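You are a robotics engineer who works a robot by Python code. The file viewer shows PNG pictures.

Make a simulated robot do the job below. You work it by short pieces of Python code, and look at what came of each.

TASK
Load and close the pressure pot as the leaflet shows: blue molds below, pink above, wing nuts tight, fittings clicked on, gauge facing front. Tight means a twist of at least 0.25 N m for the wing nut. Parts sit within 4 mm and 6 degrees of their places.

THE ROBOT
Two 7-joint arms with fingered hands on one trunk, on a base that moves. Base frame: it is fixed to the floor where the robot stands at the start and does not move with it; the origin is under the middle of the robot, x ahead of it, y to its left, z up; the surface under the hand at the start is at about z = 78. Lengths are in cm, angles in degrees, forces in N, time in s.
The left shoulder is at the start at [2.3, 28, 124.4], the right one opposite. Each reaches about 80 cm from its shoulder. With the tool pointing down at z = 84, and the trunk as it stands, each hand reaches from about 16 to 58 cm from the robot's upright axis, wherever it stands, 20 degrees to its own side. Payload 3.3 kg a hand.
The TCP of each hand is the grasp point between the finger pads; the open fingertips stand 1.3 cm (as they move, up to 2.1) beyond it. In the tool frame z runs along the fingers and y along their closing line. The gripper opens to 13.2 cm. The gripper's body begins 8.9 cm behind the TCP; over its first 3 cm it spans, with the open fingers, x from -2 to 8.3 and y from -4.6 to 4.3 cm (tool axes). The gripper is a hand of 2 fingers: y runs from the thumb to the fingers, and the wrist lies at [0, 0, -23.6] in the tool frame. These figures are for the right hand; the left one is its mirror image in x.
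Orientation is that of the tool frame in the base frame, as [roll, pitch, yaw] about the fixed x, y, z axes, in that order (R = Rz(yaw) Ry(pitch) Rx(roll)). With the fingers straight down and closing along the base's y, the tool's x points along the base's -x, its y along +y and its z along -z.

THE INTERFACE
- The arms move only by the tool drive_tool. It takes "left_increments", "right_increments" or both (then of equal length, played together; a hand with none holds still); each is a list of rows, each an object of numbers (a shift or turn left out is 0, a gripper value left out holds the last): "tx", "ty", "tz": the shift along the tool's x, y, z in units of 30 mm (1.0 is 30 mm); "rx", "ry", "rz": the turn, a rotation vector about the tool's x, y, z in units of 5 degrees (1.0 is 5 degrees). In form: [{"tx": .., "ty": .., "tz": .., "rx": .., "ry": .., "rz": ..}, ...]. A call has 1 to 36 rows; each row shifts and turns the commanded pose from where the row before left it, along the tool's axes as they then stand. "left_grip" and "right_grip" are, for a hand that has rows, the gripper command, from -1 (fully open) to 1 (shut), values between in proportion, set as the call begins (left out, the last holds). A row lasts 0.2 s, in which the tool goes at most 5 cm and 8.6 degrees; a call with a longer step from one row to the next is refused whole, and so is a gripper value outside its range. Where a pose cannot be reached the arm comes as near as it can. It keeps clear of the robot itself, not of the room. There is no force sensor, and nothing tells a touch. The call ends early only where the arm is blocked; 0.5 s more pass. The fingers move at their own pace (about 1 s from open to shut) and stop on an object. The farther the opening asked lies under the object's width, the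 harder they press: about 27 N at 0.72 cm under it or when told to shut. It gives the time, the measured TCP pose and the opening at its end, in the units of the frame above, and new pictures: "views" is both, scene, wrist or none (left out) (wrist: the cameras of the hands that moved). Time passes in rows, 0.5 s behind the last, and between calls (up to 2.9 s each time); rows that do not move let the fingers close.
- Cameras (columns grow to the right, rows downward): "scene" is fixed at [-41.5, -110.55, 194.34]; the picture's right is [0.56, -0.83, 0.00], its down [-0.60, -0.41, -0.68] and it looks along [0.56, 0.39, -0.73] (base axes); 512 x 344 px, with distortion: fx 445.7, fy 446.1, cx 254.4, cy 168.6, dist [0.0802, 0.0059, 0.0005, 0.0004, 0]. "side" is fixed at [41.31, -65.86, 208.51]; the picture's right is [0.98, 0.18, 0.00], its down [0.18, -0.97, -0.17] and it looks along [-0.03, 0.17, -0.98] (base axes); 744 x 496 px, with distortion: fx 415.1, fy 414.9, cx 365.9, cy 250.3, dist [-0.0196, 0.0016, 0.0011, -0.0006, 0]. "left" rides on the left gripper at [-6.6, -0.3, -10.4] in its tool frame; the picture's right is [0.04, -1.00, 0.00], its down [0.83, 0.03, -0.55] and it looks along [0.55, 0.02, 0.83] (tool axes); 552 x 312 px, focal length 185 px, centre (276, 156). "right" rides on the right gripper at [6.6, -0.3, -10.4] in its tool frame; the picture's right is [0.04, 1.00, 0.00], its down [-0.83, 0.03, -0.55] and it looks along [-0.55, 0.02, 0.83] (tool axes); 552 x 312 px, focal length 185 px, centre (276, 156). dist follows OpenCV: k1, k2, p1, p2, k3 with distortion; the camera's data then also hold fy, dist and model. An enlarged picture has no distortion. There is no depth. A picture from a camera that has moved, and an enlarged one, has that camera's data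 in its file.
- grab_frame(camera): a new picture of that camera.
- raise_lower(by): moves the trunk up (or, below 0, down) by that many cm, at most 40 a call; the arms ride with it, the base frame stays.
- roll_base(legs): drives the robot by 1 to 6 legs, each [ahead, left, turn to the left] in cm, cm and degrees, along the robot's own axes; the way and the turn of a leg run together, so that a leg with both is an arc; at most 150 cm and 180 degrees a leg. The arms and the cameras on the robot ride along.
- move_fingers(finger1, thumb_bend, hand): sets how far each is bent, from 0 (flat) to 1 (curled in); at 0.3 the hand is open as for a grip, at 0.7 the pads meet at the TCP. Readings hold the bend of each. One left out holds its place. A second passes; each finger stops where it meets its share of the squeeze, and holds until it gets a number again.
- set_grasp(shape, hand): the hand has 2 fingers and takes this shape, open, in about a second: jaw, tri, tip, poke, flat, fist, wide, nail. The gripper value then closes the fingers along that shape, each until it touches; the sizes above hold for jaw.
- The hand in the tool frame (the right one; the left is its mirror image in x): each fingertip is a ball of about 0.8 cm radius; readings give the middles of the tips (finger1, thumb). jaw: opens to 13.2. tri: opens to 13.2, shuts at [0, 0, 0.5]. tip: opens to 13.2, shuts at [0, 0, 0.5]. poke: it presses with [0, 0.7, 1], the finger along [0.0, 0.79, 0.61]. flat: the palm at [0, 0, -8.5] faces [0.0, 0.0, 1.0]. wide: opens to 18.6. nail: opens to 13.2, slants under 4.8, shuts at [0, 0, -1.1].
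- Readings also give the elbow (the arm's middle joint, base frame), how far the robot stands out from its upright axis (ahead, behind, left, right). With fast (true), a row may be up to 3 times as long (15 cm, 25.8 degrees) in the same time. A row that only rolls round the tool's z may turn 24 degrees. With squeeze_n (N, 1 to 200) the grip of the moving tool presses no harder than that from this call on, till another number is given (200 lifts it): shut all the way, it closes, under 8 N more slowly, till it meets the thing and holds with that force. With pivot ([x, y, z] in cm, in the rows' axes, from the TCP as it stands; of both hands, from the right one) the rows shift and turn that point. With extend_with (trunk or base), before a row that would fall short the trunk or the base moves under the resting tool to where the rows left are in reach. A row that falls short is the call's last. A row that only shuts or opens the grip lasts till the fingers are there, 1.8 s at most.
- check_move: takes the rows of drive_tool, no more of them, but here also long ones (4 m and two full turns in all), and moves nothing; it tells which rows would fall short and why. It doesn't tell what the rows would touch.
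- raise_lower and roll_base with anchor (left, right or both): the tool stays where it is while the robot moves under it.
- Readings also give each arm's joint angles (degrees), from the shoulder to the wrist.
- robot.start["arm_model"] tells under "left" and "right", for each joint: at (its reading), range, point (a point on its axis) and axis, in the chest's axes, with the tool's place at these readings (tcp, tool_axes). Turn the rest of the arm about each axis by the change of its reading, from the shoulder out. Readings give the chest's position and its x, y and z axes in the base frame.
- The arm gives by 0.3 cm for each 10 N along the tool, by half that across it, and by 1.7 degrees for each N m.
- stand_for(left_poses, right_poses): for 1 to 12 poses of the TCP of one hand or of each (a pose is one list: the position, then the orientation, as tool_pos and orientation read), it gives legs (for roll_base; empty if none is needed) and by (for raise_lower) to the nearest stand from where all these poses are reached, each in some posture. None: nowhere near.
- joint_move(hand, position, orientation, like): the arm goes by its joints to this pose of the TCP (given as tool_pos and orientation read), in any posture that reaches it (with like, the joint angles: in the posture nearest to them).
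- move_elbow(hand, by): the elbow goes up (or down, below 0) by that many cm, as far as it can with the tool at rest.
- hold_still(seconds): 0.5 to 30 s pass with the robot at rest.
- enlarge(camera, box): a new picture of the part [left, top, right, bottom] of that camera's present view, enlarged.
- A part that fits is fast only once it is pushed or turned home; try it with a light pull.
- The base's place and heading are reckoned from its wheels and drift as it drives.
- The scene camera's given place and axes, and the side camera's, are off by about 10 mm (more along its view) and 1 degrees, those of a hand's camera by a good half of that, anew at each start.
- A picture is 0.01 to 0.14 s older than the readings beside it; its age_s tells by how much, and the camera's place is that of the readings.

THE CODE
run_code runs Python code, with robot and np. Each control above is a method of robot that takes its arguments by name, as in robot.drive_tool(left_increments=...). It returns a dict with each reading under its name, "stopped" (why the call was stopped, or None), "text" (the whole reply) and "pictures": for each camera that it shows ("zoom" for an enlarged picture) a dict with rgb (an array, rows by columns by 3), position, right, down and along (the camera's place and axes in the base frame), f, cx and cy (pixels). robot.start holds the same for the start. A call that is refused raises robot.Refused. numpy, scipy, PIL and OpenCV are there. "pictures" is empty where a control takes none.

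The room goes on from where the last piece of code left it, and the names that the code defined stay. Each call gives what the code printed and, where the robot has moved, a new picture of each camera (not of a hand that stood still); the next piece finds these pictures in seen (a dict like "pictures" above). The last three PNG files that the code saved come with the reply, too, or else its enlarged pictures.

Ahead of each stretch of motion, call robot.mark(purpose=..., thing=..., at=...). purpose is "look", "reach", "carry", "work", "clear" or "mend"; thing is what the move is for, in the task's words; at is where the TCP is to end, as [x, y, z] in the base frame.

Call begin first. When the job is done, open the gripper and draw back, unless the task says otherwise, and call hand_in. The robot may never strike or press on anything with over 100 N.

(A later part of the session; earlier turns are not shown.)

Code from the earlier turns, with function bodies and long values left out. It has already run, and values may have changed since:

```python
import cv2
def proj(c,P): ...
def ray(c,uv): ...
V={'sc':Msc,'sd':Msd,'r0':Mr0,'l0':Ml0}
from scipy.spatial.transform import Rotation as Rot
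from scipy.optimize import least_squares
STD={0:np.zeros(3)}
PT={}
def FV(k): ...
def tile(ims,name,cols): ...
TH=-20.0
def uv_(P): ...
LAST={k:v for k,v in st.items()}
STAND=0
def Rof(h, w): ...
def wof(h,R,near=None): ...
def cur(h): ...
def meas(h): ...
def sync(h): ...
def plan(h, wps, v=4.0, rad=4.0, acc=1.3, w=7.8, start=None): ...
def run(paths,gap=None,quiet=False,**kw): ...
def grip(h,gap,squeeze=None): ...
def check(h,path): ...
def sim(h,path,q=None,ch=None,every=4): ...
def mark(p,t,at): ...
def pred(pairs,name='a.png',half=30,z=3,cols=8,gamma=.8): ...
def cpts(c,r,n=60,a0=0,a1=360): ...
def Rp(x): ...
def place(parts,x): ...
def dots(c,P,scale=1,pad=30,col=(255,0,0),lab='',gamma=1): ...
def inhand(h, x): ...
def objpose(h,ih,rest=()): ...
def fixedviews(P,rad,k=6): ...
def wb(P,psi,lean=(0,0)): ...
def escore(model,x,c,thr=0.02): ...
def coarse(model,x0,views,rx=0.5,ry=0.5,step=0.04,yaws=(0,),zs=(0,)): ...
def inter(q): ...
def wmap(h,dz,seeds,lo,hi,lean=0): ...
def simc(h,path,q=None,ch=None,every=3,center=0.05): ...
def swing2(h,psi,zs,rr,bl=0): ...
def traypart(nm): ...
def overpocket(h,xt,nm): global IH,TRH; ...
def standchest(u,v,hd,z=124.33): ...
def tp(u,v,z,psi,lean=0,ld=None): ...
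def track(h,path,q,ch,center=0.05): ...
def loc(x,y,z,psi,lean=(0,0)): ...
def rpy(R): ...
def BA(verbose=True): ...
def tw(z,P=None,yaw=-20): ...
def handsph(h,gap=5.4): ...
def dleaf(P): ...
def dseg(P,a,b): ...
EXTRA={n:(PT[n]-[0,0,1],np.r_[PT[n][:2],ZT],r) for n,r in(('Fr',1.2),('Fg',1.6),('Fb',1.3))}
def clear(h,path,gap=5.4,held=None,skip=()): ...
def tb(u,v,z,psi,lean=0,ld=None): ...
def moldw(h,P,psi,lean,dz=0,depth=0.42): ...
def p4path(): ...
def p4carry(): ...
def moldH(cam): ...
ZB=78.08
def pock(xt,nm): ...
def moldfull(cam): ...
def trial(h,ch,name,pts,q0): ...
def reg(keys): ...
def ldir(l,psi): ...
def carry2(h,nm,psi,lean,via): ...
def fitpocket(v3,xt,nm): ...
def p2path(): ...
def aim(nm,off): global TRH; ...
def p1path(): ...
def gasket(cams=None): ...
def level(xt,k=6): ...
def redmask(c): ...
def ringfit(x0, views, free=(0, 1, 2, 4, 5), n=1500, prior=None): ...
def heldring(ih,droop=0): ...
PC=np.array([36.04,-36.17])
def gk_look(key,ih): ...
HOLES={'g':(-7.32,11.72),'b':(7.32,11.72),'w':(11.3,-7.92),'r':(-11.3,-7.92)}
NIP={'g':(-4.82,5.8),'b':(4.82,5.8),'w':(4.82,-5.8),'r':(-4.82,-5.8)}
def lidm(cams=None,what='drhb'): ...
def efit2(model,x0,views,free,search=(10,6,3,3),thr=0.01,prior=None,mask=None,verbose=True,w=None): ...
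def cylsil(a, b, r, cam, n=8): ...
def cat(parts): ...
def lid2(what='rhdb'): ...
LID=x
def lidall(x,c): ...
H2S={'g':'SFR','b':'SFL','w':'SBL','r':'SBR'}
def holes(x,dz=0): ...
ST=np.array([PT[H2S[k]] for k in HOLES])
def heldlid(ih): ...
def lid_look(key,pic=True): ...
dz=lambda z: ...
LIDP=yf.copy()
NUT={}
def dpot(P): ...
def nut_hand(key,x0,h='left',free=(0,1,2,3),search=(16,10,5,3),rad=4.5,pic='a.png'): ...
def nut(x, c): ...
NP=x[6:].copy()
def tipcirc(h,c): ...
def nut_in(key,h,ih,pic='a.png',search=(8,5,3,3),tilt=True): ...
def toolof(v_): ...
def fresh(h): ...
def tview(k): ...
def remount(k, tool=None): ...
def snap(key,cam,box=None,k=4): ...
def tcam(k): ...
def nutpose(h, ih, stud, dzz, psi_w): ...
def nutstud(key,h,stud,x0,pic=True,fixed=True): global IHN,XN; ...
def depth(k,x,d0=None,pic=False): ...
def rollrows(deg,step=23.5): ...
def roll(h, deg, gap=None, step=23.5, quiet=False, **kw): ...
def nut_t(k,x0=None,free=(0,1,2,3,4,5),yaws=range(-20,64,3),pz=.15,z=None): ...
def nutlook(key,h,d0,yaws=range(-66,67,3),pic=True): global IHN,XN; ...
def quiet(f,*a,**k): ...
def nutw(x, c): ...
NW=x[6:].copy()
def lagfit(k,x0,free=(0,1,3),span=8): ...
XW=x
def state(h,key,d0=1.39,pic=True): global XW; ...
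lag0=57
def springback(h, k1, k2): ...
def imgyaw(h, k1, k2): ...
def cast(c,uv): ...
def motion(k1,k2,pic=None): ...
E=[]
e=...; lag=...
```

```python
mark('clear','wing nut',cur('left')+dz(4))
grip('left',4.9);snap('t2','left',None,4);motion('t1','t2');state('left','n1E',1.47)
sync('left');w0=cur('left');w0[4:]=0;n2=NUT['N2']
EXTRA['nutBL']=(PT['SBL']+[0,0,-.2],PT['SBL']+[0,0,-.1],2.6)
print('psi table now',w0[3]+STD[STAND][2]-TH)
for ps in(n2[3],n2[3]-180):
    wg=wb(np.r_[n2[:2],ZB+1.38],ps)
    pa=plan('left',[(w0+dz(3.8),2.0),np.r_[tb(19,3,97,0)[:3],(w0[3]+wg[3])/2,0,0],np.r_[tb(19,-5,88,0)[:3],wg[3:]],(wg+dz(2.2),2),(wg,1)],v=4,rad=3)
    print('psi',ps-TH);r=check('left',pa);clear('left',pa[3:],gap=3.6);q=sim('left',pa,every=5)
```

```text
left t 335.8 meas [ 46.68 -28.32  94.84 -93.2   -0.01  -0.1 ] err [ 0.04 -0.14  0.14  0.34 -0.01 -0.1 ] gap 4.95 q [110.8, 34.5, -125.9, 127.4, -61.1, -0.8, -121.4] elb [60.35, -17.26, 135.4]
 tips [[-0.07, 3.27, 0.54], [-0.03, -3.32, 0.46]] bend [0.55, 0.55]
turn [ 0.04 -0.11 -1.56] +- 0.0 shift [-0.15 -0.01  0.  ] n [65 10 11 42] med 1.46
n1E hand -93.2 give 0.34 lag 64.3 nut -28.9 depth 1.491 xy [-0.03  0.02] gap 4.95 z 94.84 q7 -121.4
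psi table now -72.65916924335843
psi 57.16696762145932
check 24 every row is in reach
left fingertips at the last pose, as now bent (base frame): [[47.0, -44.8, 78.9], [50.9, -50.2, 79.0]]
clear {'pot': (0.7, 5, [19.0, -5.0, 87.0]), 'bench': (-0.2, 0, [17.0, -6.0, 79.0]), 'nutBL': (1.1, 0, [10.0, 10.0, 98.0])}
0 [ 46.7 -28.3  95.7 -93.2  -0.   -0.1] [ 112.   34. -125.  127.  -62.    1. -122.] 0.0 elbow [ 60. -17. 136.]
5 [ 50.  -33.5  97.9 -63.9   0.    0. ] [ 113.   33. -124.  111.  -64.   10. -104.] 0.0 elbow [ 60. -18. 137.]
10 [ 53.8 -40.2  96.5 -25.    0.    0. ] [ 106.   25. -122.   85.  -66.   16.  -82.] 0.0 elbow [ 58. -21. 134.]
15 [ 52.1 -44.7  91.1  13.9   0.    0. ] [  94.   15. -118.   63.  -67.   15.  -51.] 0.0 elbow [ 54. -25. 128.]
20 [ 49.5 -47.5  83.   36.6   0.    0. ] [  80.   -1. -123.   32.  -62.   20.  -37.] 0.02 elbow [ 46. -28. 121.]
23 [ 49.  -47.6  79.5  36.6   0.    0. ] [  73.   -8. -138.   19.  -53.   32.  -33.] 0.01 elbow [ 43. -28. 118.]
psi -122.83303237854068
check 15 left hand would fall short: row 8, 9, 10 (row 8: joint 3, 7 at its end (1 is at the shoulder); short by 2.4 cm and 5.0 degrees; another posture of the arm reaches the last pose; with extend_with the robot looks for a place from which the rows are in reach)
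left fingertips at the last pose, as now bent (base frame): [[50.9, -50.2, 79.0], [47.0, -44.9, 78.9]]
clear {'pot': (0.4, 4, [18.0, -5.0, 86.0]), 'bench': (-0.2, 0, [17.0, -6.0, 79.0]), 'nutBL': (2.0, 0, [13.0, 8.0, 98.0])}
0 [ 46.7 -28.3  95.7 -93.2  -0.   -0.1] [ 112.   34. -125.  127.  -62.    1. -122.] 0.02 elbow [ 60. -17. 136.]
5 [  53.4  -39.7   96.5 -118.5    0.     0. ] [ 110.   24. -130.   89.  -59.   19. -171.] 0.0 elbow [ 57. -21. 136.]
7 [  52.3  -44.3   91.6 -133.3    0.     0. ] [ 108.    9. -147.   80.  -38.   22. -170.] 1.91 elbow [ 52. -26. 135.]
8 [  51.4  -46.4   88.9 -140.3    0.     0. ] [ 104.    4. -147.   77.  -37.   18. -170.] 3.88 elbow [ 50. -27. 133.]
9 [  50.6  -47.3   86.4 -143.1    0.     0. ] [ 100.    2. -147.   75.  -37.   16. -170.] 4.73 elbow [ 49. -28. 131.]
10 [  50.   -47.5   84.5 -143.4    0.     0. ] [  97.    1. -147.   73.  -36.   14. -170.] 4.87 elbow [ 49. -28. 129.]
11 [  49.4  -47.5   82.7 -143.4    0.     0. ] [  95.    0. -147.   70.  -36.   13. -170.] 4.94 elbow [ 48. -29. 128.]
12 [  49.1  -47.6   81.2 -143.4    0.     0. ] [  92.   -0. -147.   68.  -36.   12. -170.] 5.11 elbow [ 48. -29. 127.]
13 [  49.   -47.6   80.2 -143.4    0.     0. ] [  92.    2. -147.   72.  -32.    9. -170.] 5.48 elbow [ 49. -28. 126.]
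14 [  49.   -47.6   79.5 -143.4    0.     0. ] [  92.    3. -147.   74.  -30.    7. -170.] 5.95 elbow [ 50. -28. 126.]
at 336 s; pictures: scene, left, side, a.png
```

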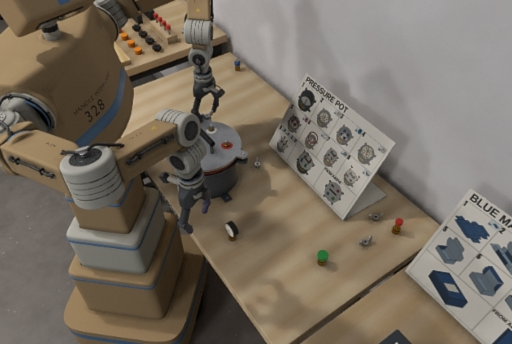

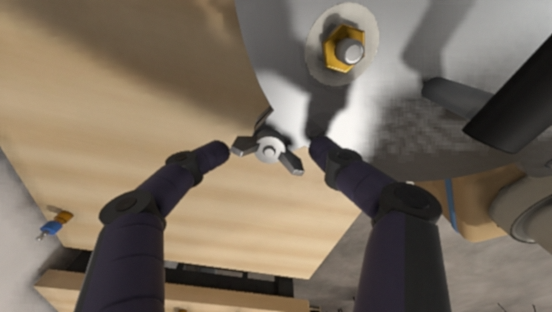

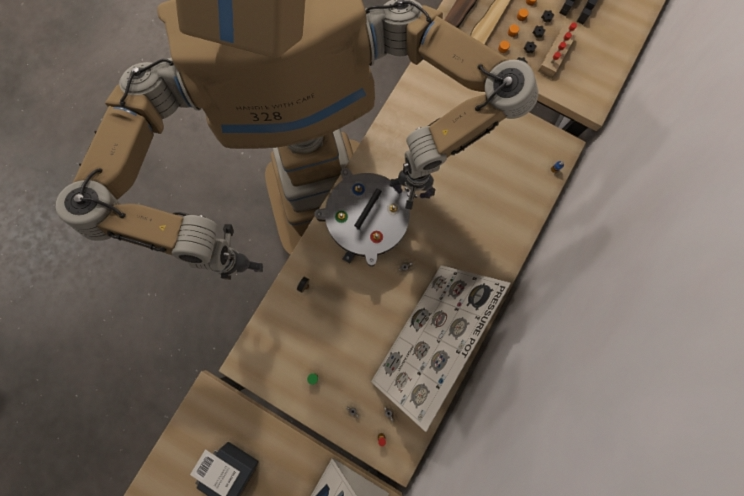

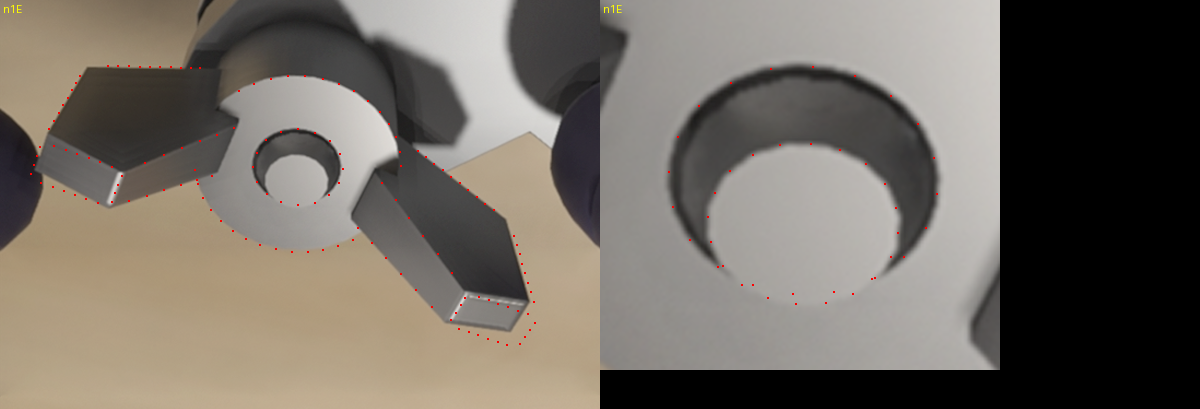

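```python
ps=n2[3]-25;wg=wb(np.r_[n2[:2],ZB+1.38],ps)
pa=plan('left',[(w0+dz(4.2),2.0),np.r_[tb(18,4,98,0)[:3],(w0[3]+wg[3])/2,0,0],np.r_[tb(18.3,-5.5,90,0)[:3],wg[3:]],(wg+dz(1.6),2),(wg,1)],v=4,rad=3)
r=check('left',pa);clear('left',pa[3:],gap=3.6);q=sim('left',pa,every=5)
for stud in('SFR','SBR'):
    su=uv_(PT[stud]);print(stud)
    for ps0 in (100,130):
        mid=[tb(18.3,-5.5,92,40),tb(14,-6,101,60)]+([tb(0,-9,101.5,80)] if stud=='SFR' else [])
        pb=plan('left',[wg+dz(4)]+mid+[tb(su[0],su[1],98.5,ps0),tb(su[0],su[1],94.7,ps0)],start=wg);qq=sim('left',pb,q=q,every=0);print(ps0,qq.round(0))
    r=check('left',np.vstack([pa[::3],pa[-1:],pb[::2],pb[-1:]]))
    rr=np.array([pb[-1]-[0,0,0,a,0,0] for a in range(30,301,30)]);r=check('left',np.vstack([pa[::3],pa[-1:],pb[::2],pb[-1:],rr]))
```

```text
check 22 every row is in reach
left fingertips at the last pose, as now bent (base frame): [[48.3, -44.3, 78.9], [49.6, -50.8, 79.0]]
clear {'pot': (1.2, 5, [18.0, -6.0, 85.0]), 'bench': (-0.2, 0, [17.0, -6.0, 79.0]), 'nutBL': (1.4, 0, [10.0, 10.0, 99.0])}
0 [ 46.7 -28.3  95.7 -93.2  -0.   -0.1] [ 112.   34. -125.  126.  -62.    1. -122.] 0.0 elbow [ 60. -17. 136.]
5 [ 50.2 -33.7  98.5 -66.    0.    0. ] [ 114.   33. -124.  111.  -64.   11. -107.] 0.0 elbow [ 60. -18. 137.]
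10 [ 52.6 -40.8  96.  -27.8   0.    0. ] [ 105.   24. -122.   84.  -65.   16.  -83.] 0.0 elbow [ 57. -22. 134.]
15 [ 50.3 -47.2  89.7   9.7   0.    0. ] [  91.    6. -121.   51.  -66.   19.  -57.] 0.01 elbow [ 50. -28. 127.]
20 [ 49.  -47.6  80.2  11.6   0.    0. ] [  76.   -6. -134.   25.  -55.   29.  -58.] 0.01 elbow [ 44. -28. 119.]
21 [ 49.  -47.6  79.5  11.6   0.    0. ] [  74.   -7. -138.   22.  -52.   32.  -56.] 0.01 elbow [ 43. -28. 118.]
SFR
100 [ 92. -15. -99.  86. -81.   2.  65.]
130 [ 92. -15. -99.  86. -81.   2.  95.]
check 20 every row is in reach
left fingertips at the last pose, as now bent (base frame): [[18.4, -39.7, 94.2], [24.6, -37.5, 94.2]]
check 30 left hand would fall short: row 30 (row 30: the arm would meet the robot's body; short by 0.0 cm and 25.0 degrees; another posture of the arm reaches the last pose; with extend_with the robot looks for a place from which the rows are in reach)
left fingertips at the last pose, as now bent (base frame): [[20.9, -41.9, 94.2], [22.1, -35.4, 94.2]]
SBR
100 [  92.   -6. -104.   48.  -80.   11.   19.]
130 [  92.   -6. -104.   47.  -80.   10.   48.]
check 20 every row is in reach
left fingertips at the last pose, as now bent (base frame): [[35.3, -50.4, 94.2], [41.6, -48.2, 94.2]]
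check 30 left hand would fall short: row 29, 30 (row 29: joint 3, 7 at its end (1 is at the shoulder); short by 0.1 cm and 13.0 degrees; another posture of the arm reaches the last pose; with extend_with the robot looks for a place from which the rows are in reach)
left fingertips at the last pose, as now bent (base frame): [[37.8, -52.6, 94.2], [39.1, -46.1, 94.2]]
at 336 s; pictures: scene, side
```

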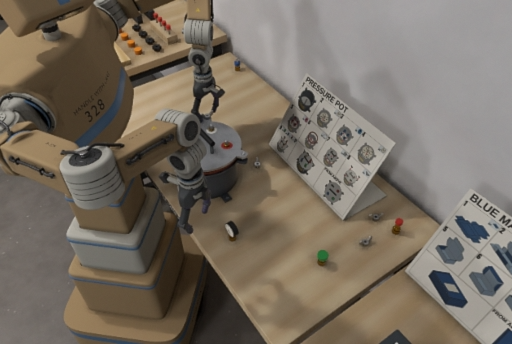

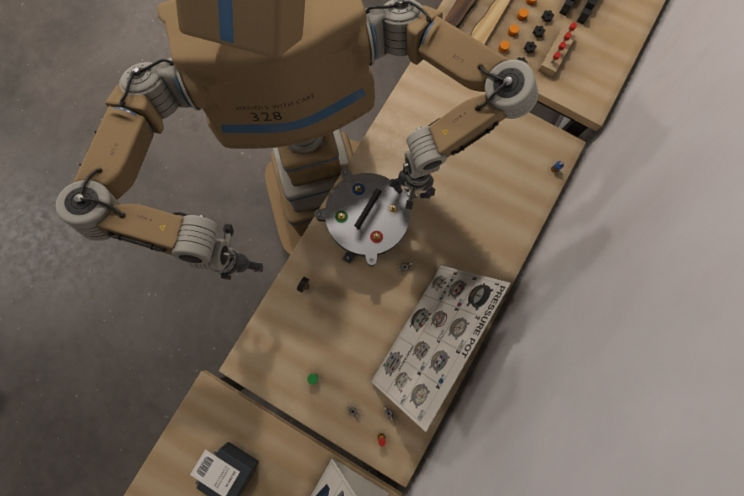

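```python
def nut_tool(key,h,x0,yaw0,z=None,span=8,pic=True):
    global XW
    snap(key,h,[225,95,315,215] if h=='left' else [237,95,327,215],6);c,F=tcam(key);x=np.r_[x0[:3],yaw0,0,0,NW]
    if z is not None: x[2]=z
    x=coarse(lambda q:nutw(q,c),x,[c],rx=.48,ry=.4,step=.08,yaws=(-4,0,4));x=coarse(lambda q:nutw(q,c),x,[c],rx=.09,ry=.09,step=.03,yaws=np.arange(-span,span+.1,2.))
    x=efit2(nutw,x,[c],[0,1,2,3],search=(6,4,3,2),thr=.006,verbose=False,prior={2:.05 if z is not None else .12});XW=x
    im=dots(c,nutw(x,c)[0],600,pad=90,gamma=.8,lab=key)
    if pic: im.save('a.png')
    print(key,'in hand',x[:4].round(2));return x,(F.T@x[:3],F.T@Rp(x)),im
mark('reach','wing nut',wg)
pa=plan('left',[(w0+dz(4.4),2.0),np.r_[tb(18,4,98,0)[:3],(w0[3]+wg[3])/2,0,0],np.r_[tb(18.3,-5.5,90,0)[:3],wg[3:]],(wg+dz(1.6),2),(wg+dz(.22),0.7)],v=4,rad=3)
run({'left':pa[:3]},quiet=True);run({'left':pa[3:]},{'left':3.4}) if False else None
```

```text
at 337 s; pictures: scene, left, side
```

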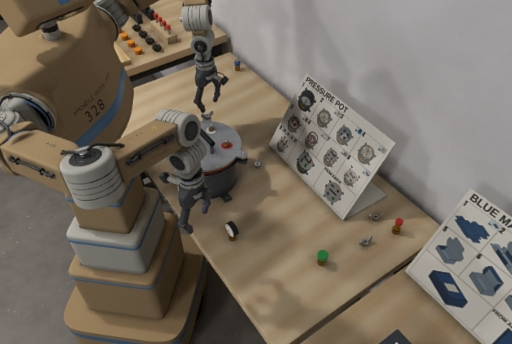

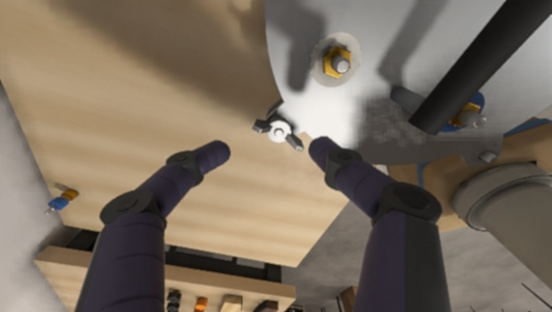

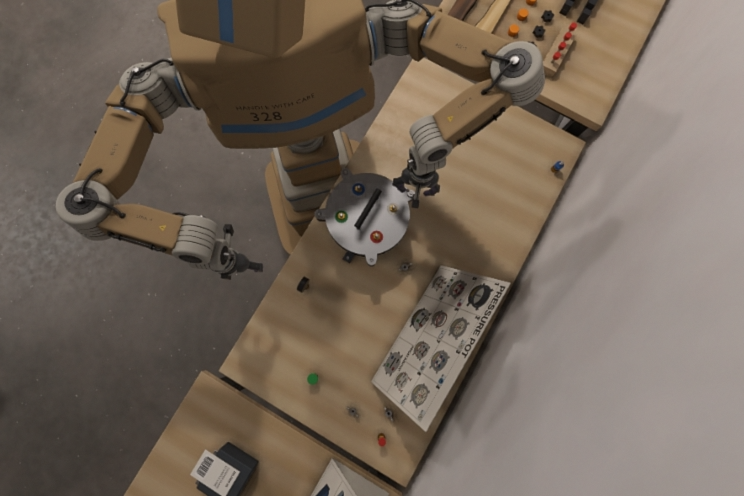

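```python
pa=plan('left',[np.r_[tb(18,4,98.3,0)[:3],(w0[3]+wg[3])/2,0,0],np.r_[tb(18.3,-5.5,90,0)[:3],wg[3:]],(wg+dz(1.6),2),(wg+dz(.22),0.7)],v=4,rad=3)
r=check('left',pa);assert 'every row' in r['text']
run({'left':pa},{'left':3.4});print(LAST['left_fingertips'])
x,ih,im=nut_tool('n2a','left',[0,0,0],25,z=ZB-LAST['left_tool_pos'][2]);print('by world',inhand('left',n2)[0].round(2))
```

```text
check 21 every row is in reach
left fingertips at the last pose, as now bent (base frame): [[48.3, -44.4, 79.1], [49.6, -50.7, 79.2]]
left t 342.1 meas [ 48.96 -47.59  79.74  11.1   -0.25   0.26] err [-0.08 -0.02  0.06 -0.53 -0.25  0.26] gap 3.41 q [76.1, -2.2, -127.3, 31.6, -56.0, 20.7, -59.0] elb [45.68, -28.04, 119.33]
[[0.05, 2.56, 0.53], [-0.05, -2.45, 0.53]]
n2a in hand [-0.15  0.09 -1.64 25.17]
by world [-0.08  0.02  1.66]
at 342 s; pictures: scene, left, side, a.png
```

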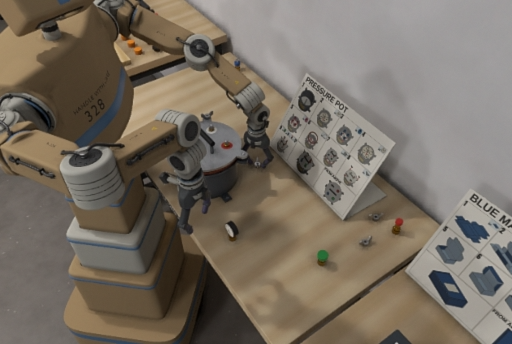

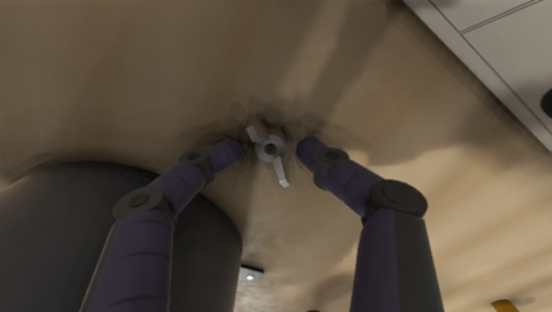

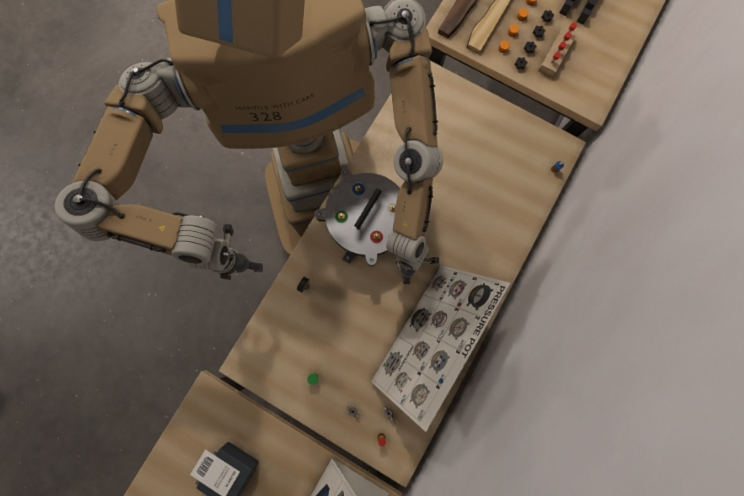

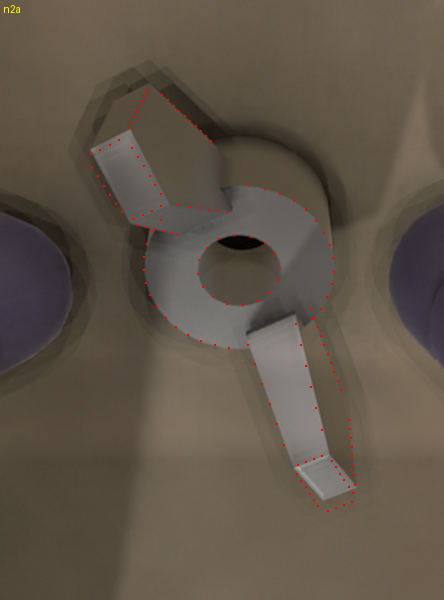

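```python
def centre(h,ih,goal):   # one small move that brings the thing to the tool-frame point goal
    w=cur(h);d=Rof(h,w[3:])@(ih[0]-np.array(goal));run({h:np.array([w+np.r_[d,0,0,0]])})
centre('left',ih,[0.02,0,1.38])
x,ih,im=nut_tool('n2b','left',[0,0,0],25,z=ZB-LAST['left_tool_pos'][2])
if abs(x[0]-.02)<0.11 and x[2]>-1.52:
    grip('left',0,5);x,ih,im=nut_tool('n2c','left',x,x[3])
```

```text
left t 342.7 meas [ 49.12 -47.63  79.53  11.2   -0.35   0.24] err [-0.1  -0.01  0.11 -0.43 -0.35  0.24] gap 3.41 q [75.2, -3.5, -129.4, 28.5, -55.2, 23.2, -59.3] elb [44.71, -28.03, 119.08]
n2b in hand [ 0.03 -0.02 -1.41 24.98]
left t 344.0 meas [ 49.12 -47.65  79.51  11.1   -0.39   0.43] err [-0.1  -0.03  0.09 -0.53 -0.39  0.43] gap 1.51 q [75.2, -3.5, -129.4, 28.5, -55.2, 23.1, -59.3] elb [44.71, -28.03, 119.08]
 tips [[0.03, 1.62, 0.47], [-0.01, -1.48, 0.48]] bend [0.65, 0.66]
n2c in hand [-0.   -0.07 -1.38 24.27]
at 344 s; pictures: scene, left, side, a.png
```

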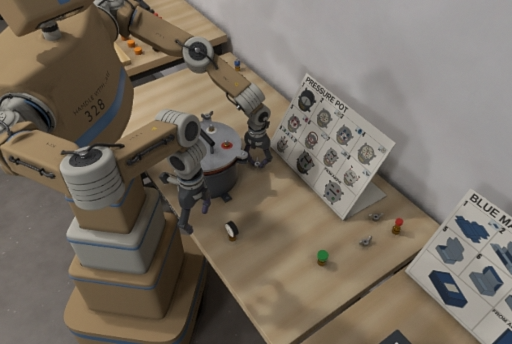

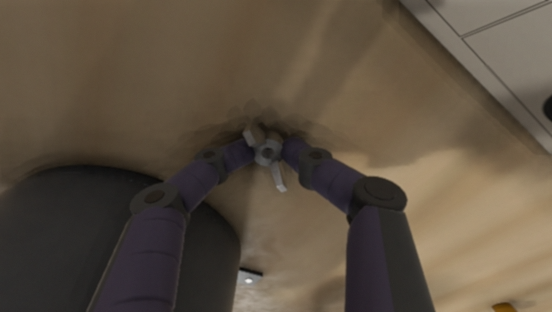

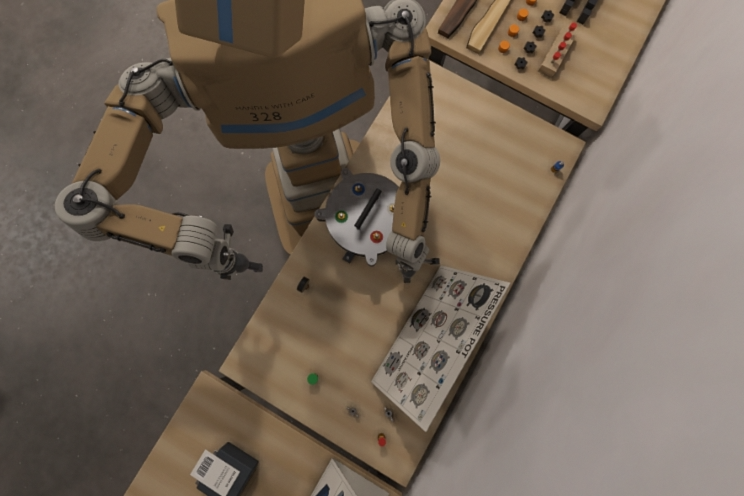

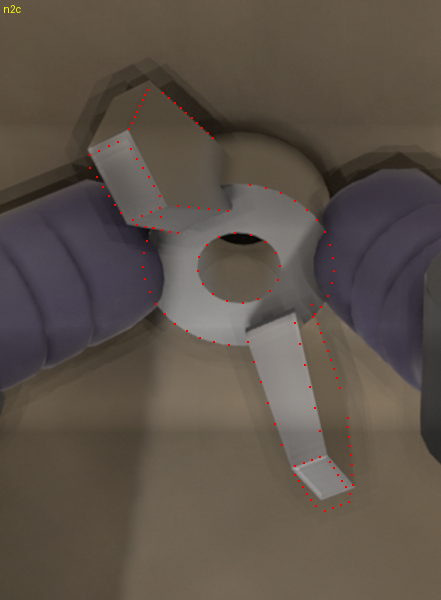

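```python
IHN=ih;XN=x;sync('left');wt=nutpose('left',IHN,'SFR',0.35,197+TH);w=cur('left');su=uv_(PT['SFR'])
mark('carry','wing nut',wt)
pa=plan('left',[(w+dz(2)*1,1.0),tb(18.3,-5.7,92,36),tb(15,-7.5,99,62),tb(0,-10.5,99.3,130),np.r_[(wt+dz(1.8))[:3],wt[3]-4,0,0],(wt,0.8)],v=3.5,rad=3)
r=check('left',pa);clear('left',pa[2:-3],gap=1.6,held=np.array([[0,0,0.5,1.0]]));q=sim('left',pa,every=5)
rr=np.array([pa[-1]+[0,0,-1.5,-a,0,0] for a in range(0,331,22)]);r2=check('left',np.vstack([pa[::2],pa[-1:],rr]))
```

```text
check 28 every row is in reach
left fingertips at the last pose, as now bent (base frame): [[21.5, -40.1, 95.7], [21.7, -37.0, 95.7]]
clear {'pot': (1.2, 5, [18.0, -6.0, 87.0]), 'bench': (4.2, 18, [17.0, -6.0, 84.0]), 'handle': (1.1, 0, [-2.0, -10.0, 99.0])}
0 [ 49.1 -47.6  80.3  11.1  -0.4   0.4] [  76.   -5. -131.   27.  -56.   25.  -59.] 0.01 elbow [ 45. -29. 119.]
5 [ 49.3 -47.9  93.8  22.2   0.    0. ] [  93.    7. -112.   51.  -74.   16.  -47.] 0.0 elbow [ 50. -28. 129.]
10 [ 42.3 -47.6  99.1  60.6   0.    0. ] [  98.    4. -102.   61.  -84.   11.    3.] 0.0 elbow [ 49. -28. 131.]
15 [ 33.7 -46.2  99.3  99.1   0.    0. ] [ 98.  -3. -99.  70. -83.  10.  57.] 0.0 elbow [ 45. -30. 132.]
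20 [ 27.  -42.7  98.8 137.5   0.    0. ] [ 97.  -8. -97.  81. -83.   8. 111.] 0.0 elbow [ 43. -30. 131.]
25 [ 21.6 -38.7  97.9 172.7   0.    0. ] [ 95. -14. -95.  89. -84.   5. 160.] 0.02 elbow [ 40. -31. 130.]
27 [ 21.6 -38.7  96.3 176.5   0.    0. ] [ 93. -14. -96.  88. -83.   3. 163.] 0.01 elbow [ 40. -31. 129.]
check 31 every row is in reach
left fingertips at the last pose, as now bent (base frame): [[22.3, -39.9, 94.2], [20.9, -37.1, 94.2]]
at 344 s; pictures: scene, side
```

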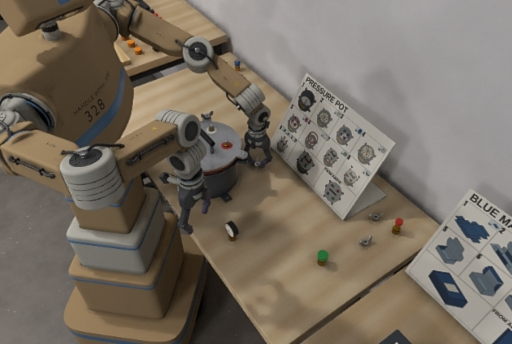

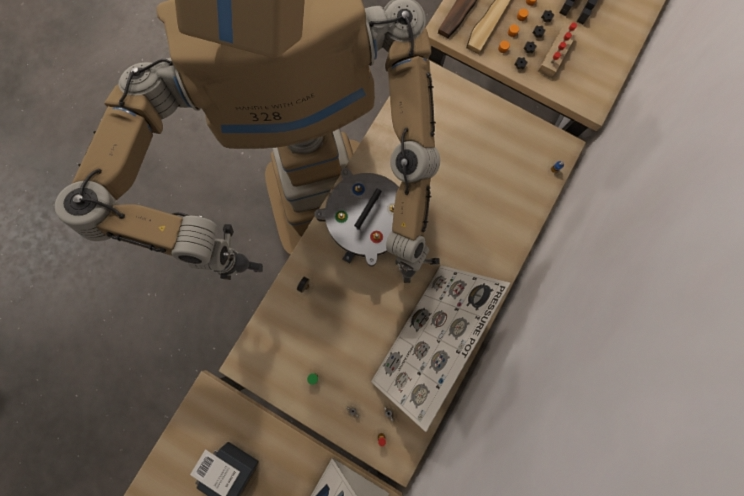

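```python
def nutstud(key,h,stud,pic=True):
    global XN,IHN
    snap(key,h,None,4);XN,IHN,im=quiet(nut_tool,key+'z',h,XN,XN[3],pic=False);yp=objpose(h,IHN,NP)
    c=FV(key);i=list(H2S.values()).index(stud)
    yl=efit2(lid2('rd'),LIDP,[c],[0,1,2,3],search=(20,10,5,3),verbose=False,prior={3:.15},mask=lambda c,P,uv:~fingermask(c,uv));sh=holes(yl)[i]-holes(LIDP)[i]
    d=yp[:3]-PT[stud]-sh;print('in hand',XN[:4].round(2),'stud shift',sh.round(2),'nut-stud',d.round(2),'yaw',yp[3].round(1))
    sc,sd=fixedviews(PT[stud]+[0,0,.3],4,6);y=yp.copy();y[:3]=PT[stud]+d
    if pic:
        tile([im]+[dots(v_,np.vstack([nut(y,v_)[0],cpts(PT[stud],.3,8)[0]]),600,pad=40,gamma=.7) for v_ in(sc,sd)],'a.png',3)
        P=lid2('rd')(yl,c)[0];uv=proj(c,P);k=((P-c['position'])@c['along']>1)&(uv[:,0]>0)&(uv[:,1]>0)&(uv[:,0]<c['rgb'].shape[1])&(uv[:,1]<c['rgb'].shape[0]);dots(c,P[k],1100,gamma=.8).save('b.png')
    return d,y,sc,sd
from matplotlib.path import Path as MPath
FM=[MPath([[175,312],[178,235],[225,185],[262,175],[262,135],[195,145],[125,190],[85,312]]),MPath([[275,130],[335,145],[412,178],[440,312],[340,312],[335,220],[275,175]])]
def fingermask(c,uv):
    q=(uv-[c['cx'],c['cy']])/c['f']*185+[276,156]
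    if c['name']=='right': q[:,0]=552-q[:,0]
    return FM[0].contains_points(q)|FM[1].contains_points(q)
pa=plan('left',[(w+dz(2)*1,1.0),tb(18.3,-5.7,92,36),tb(15,-7.5,99,62),tb(0,-11.6,99.3,130),np.r_[(wt+dz(1.8))[:3],wt[3]-4,0,0],(wt,0.7)],v=3.5,rad=3)
r=check('left',pa);assert 'every row' in r['text']
run({'left':pa});d,y,sc,sd=nutstud('n2d','left','SFR')
```

```text
Traceback (most recent call last):
  File "code164", line 12, in <module>
    from matplotlib.path import Path as MPath
ModuleNotFoundError: No module named 'matplotlib'
at 344 s; pictures: none, as the robot has not moved
```

```python
FMI=np.zeros((312,552),np.uint8)
cv2.fillPoly(FMI,[np.array([[175,312],[178,235],[225,185],[262,175],[262,135],[195,145],[125,190],[85,312]]),np.array([[275,130],[335,145],[412,178],[440,312],[340,312],[335,220],[275,175]])],1)
def fingermask(c,uv):
    q=(uv-[c['cx'],c['cy']])/c['f']*185+[276,156]
    if c['name']=='right': q[:,0]=552-q[:,0]
    q=np.nan_to_num(q);return FMI[np.clip(q[:,1],0,311).astype(int),np.clip(q[:,0],0,551).astype(int)]>0
pa=plan('left',[(w+dz(2)*1,1.0),tb(18.3,-5.7,92,36),tb(15,-7.5,99,62),tb(0,-11.6,99.3,130),np.r_[(wt+dz(1.8))[:3],wt[3]-4,0,0],(wt,0.7)],v=3.5,rad=3)
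r=check('left',pa);assert 'every row' in r['text']
run({'left':pa});d,y,sc,sd=nutstud('n2d','left','SFR')
```

```text
check 28 every row is in reach
left fingertips at the last pose, as now bent (base frame): [[21.5, -40.1, 95.7], [21.7, -37.0, 95.7]]
left t 350.8 meas [ 21.53 -38.37  96.18 176.6    0.59  -0.24] err [-0.02  0.31 -0.15  0.14  0.59 -0.24] gap 1.51 q [101.4, -14.1, -105.8, 93.4, -70.4, 9.6, 168.9] elb [39.74, -30.44, 132.66]
in hand [-0.03 -0.07 -1.34 23.88] stud shift [-0.14 -0.41  0.37] nut-stud [ 0.07  0.72 -0.13] yaw 21.0
at 351 s; pictures: scene, left, side, a.png, b.png
```

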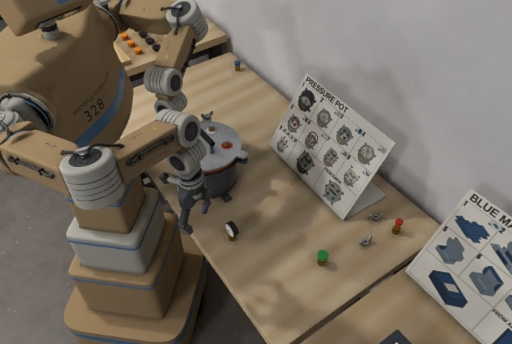

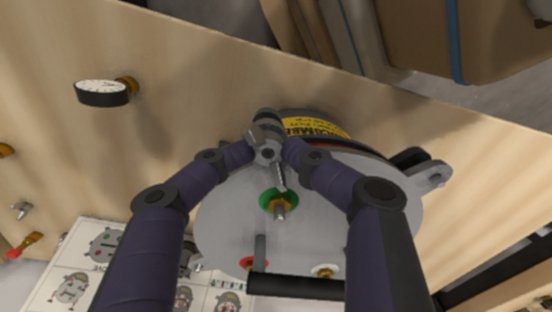

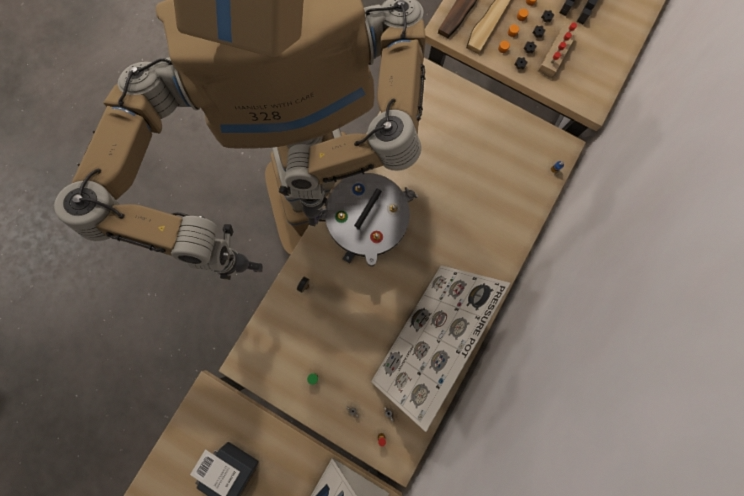

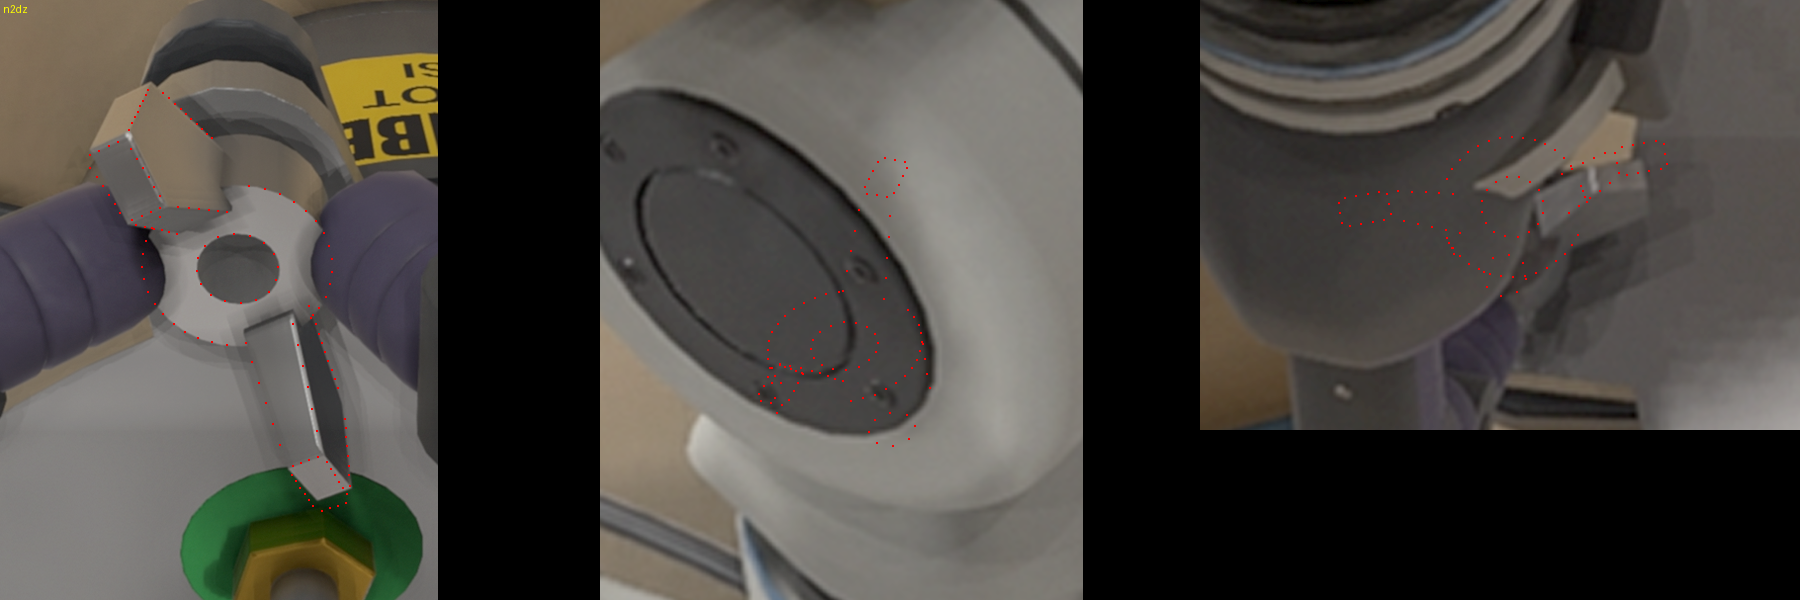

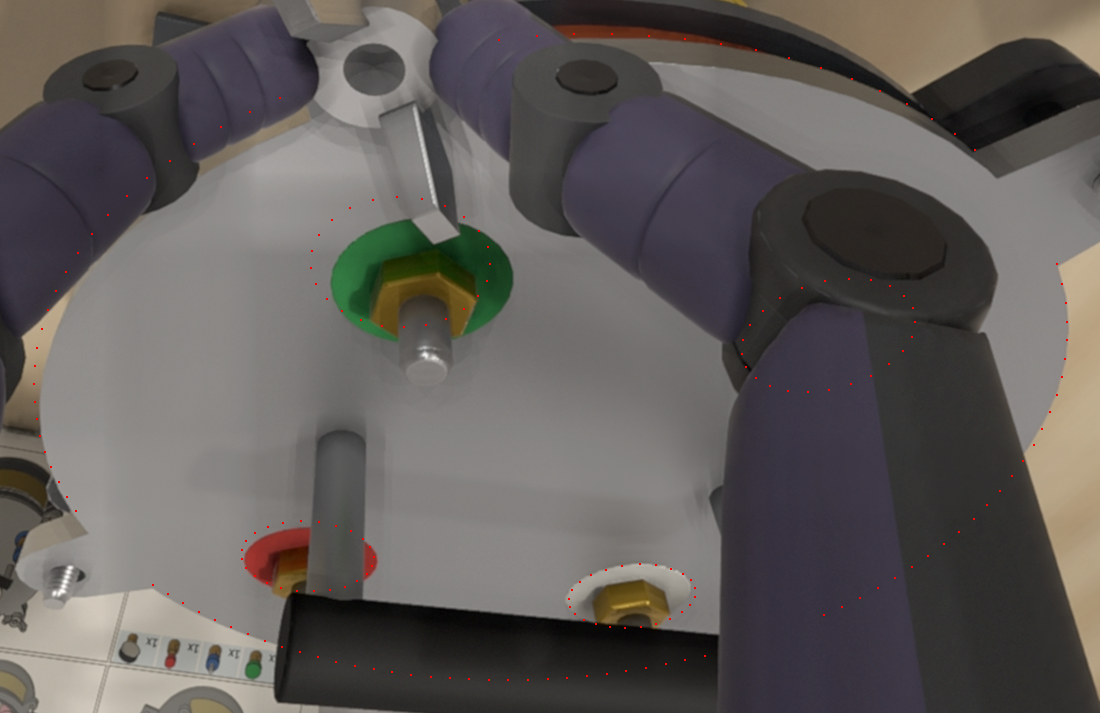

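```python
def lid3(what='rdl',lr=1.45):
    def f(x,c):
        parts=[lidm(what=what.replace('l','').replace('n',''))(x)];Rm=Rp(x)
        if 'l' in what:
            q=[]
            for a,b in HOLES.values():
                th=np.degrees(np.arctan2(b,a));q.append(cpts([a,b,0],lr,24,th-85,th+85))
            parts.append(place(q,x))
        if 'n' in what:
            for a,b in NIP.values():
                p0=x[:3]+Rm@[a,b,.9];parts+=cylsil(p0,p0+Rm[:,2]*1.0,x[13] if len(x)>13 else .5,c,5)+[cpts(p0+Rm[:,2]*1.2,.36,12)]
        return cat(parts)
    return f
c=FV('lid1');best=[]
for lr in np.arange(1.3,1.6,.025): best.append((round(lr,3),round(float(escore(lambda q:lid3('hl',lr)(q,V['pot_sd']),LID,FV('g_side'))),2)))
print(best)
c=FV('n2d');mk=lambda c,P,uv:~fingermask(c,uv)
def lidfit(c,x0=None,what='rdl',r=.5):
    x0=LIDP if x0 is None else x0;m=lid3(what)
    def mm(q):
        P,T=m(q,c);k=~fingermask(c,proj(c,P));return P[k],T[k]
    y=coarse(mm,x0,[c],rx=r,ry=r,step=.1,zs=(-.2,-.1,0,.1,.2))
    return efit2(m,y,[c],[0,1,2,3,4,5],search=(7,5,3,3),prior={3:.1,4:.1,5:.1},mask=mk)
yl=lidfit(c);print((yl-LIDP)[:6].round(2))
def lidpic(c,yl,name='b.png',what='rdl'):
    P=lid3(what)(yl,c)[0];uv=proj(c,P);k=((P-c['position'])@c['along']>1)&(uv[:,0]>0)&(uv[:,1]>0)&(uv[:,0]<c['rgb'].shape[1])&(uv[:,1]<c['rgb'].shape[0]);dots(c,P[k],1400,gamma=.8).save(name)
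lidpic(c,yl);yp=objpose('left',IHN,NP);sh=holes(yl)[0]-holes(LIDP)[0];print(sh.round(2),(yp[:3]-PT['SFR']-sh).round(2))
```

```text
[(np.float64(1.3), 0.35), (np.float64(1.325), 0.35), (np.float64(1.35), 0.35), (np.float64(1.375), 0.35), (np.float64(1.4), 0.35), (np.float64(1.425), 0.35), (np.float64(1.45), 0.34), (np.float64(1.475), 0.33), (np.float64(1.5), 0.33), (np.float64(1.525), 0.32), (np.float64(1.55), 0.31), (np.float64(1.575), 0.3), (np.float64(1.6), 0.3)]
efit n [105] med 1.06 inl 0.46
[ 0.52 -0.18  0.2  -0.    0.25  0.42]
[ 0.52 -0.18  0.28] [-0.59  0.49 -0.04]
at 351 s; pictures: b.png
```

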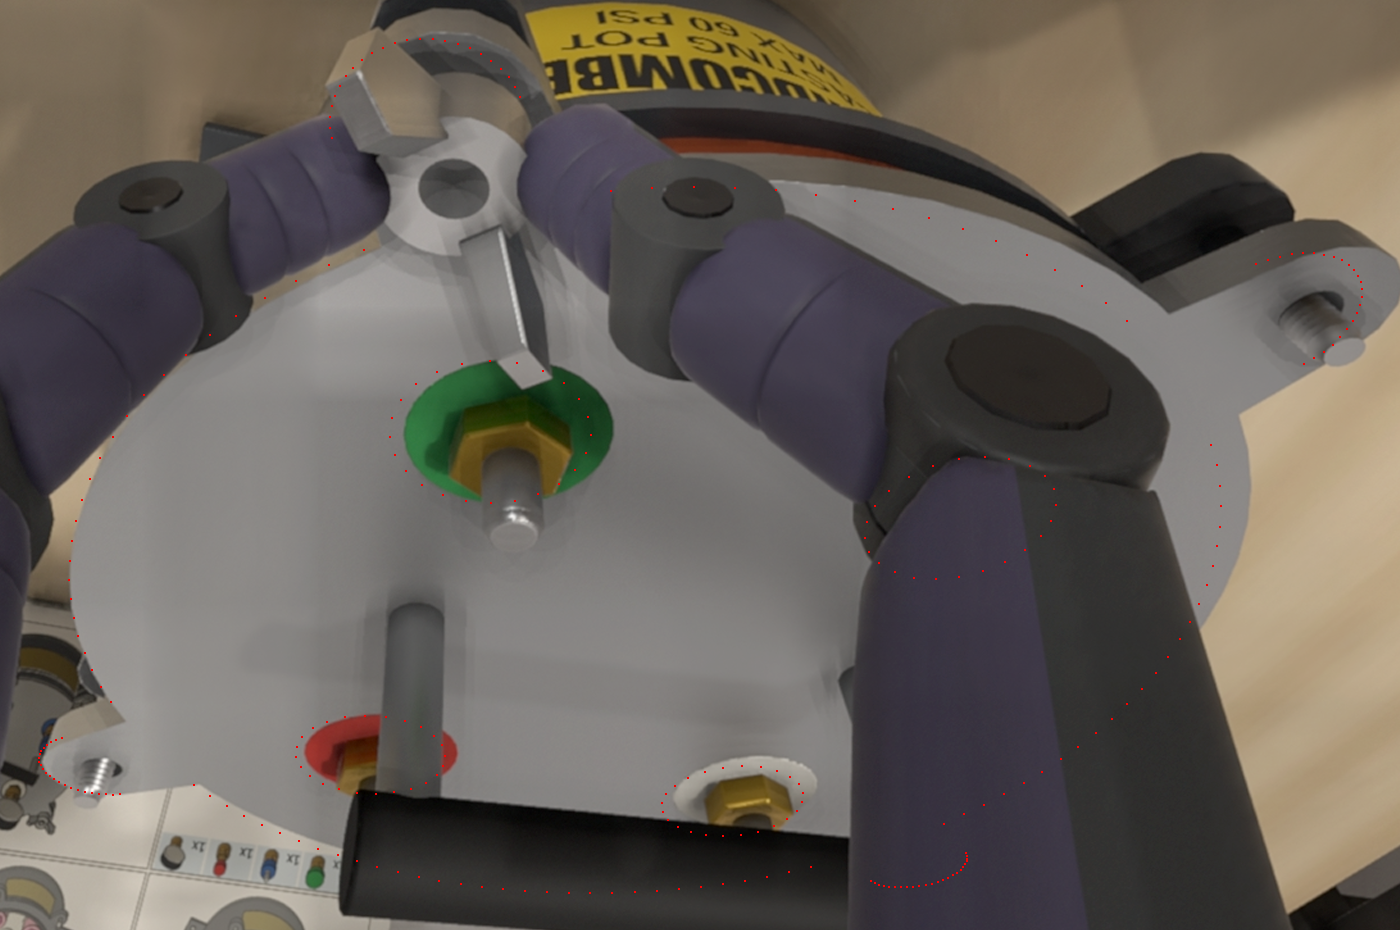

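```python
v_=dict(robot.grab_frame(camera='left')['pictures']['left'],name='left');p,R=toolof(v_);print('from camera',p.round(2),wof('left',R,177).round(2),'reading',meas('left').round(2),'cmd',cur('left').round(2))
snap('n2e','left',None,4)
pred([('n2e',['SFL','SBR','Kg','N3','N4','cBL','cBR'])],half=40,z=4,cols=4)
```

```text
from camera [ 21.52 -38.39  96.16] [176.61   0.66  -0.27] reading [ 21.53 -38.37  96.18 176.6    0.59  -0.24] cmd [ 21.55 -38.68  96.33 176.46   0.    -0.  ]
at 351 s; pictures: a.png
```

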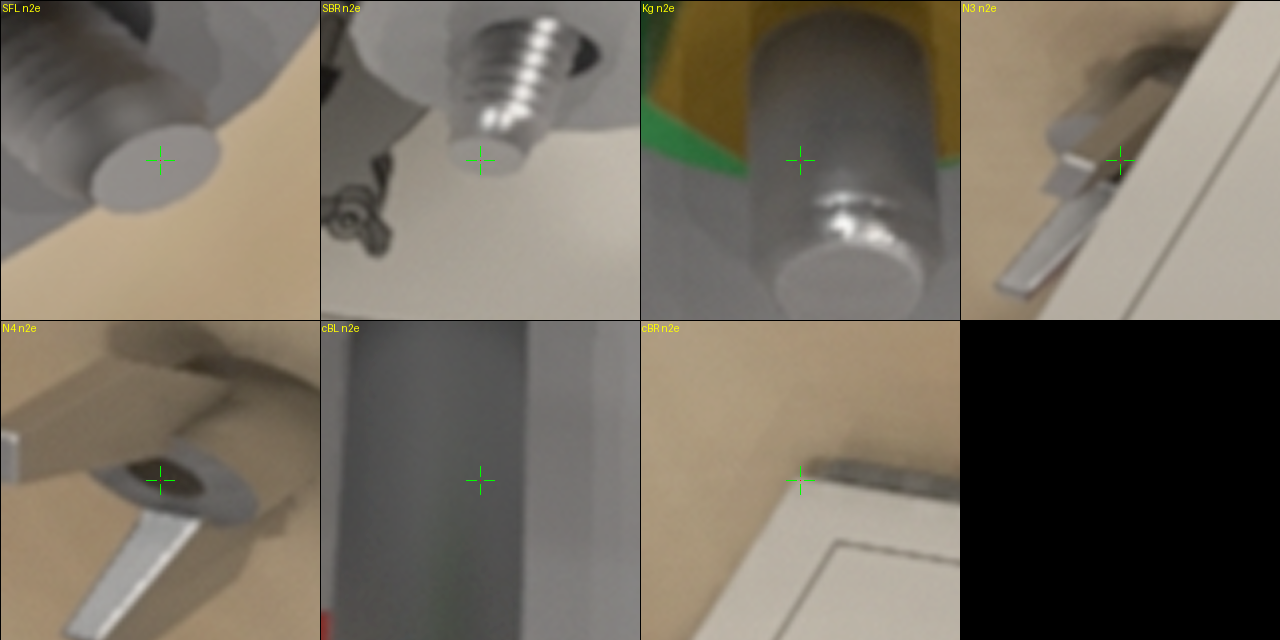

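```python
c=FV('n2e');sc,sd=fixedviews(np.r_[PC,93.5],17,6)
best=None
for t in np.arange(0,3.1,.25):
    y=LIDP.copy();y[4:6]=ldir(t,34.8);y[2]+=11.6*np.radians(t);m=lid3('rdl',1.4)
    s=sum(escore(lambda q:m(q,v_),y,v_) for v_ in(c,sc,sd));print(t,round(s,3),end='; ')
    if best is None or s>best[0]: best=(s,y)
yl=efit2(lid3('rdl',1.4),best[1],[c],[0,1,2,3,4,5],search=(10,6,4,3),mask=mk);print((yl-LIDP)[:6].round(2),holes(yl)[:,2].round(2))
yf=efit2(lid3('rdl',1.4),best[1],[sc,sd],[0,1,2,3,4,5],search=(6,4,3));print((yf-LIDP)[:6].round(2),holes(yf)[:,2].round(2))
lidpic(c,yl);tile([dots(v_,lid3('rdl',1.4)(yf,v_)[0],900,gamma=.8) for v_ in(sc,sd)],'a.png',2)
```

```text
0.0 0.768; 0.25 0.776; 0.5 0.777; 0.75 0.78; 1.0 0.79; 1.25 0.79; 1.5 0.814; 1.75 0.838; 2.0 0.869; 2.25 0.903; 2.5 0.948; 2.75 0.944; 3.0 0.903; efit n [173] med 0.46 inl 0.77
[ 0.09  0.15  0.39 -0.13  1.95  1.34] [94.11 93.61 93.01 93.77]
efit n [197, 248] med 0.29 inl 0.8
[ 0.01  0.13  0.45 -0.05  1.95  1.4 ] [94.17 93.66 93.06 93.84]
at 351 s; pictures: b.png, a.png
```

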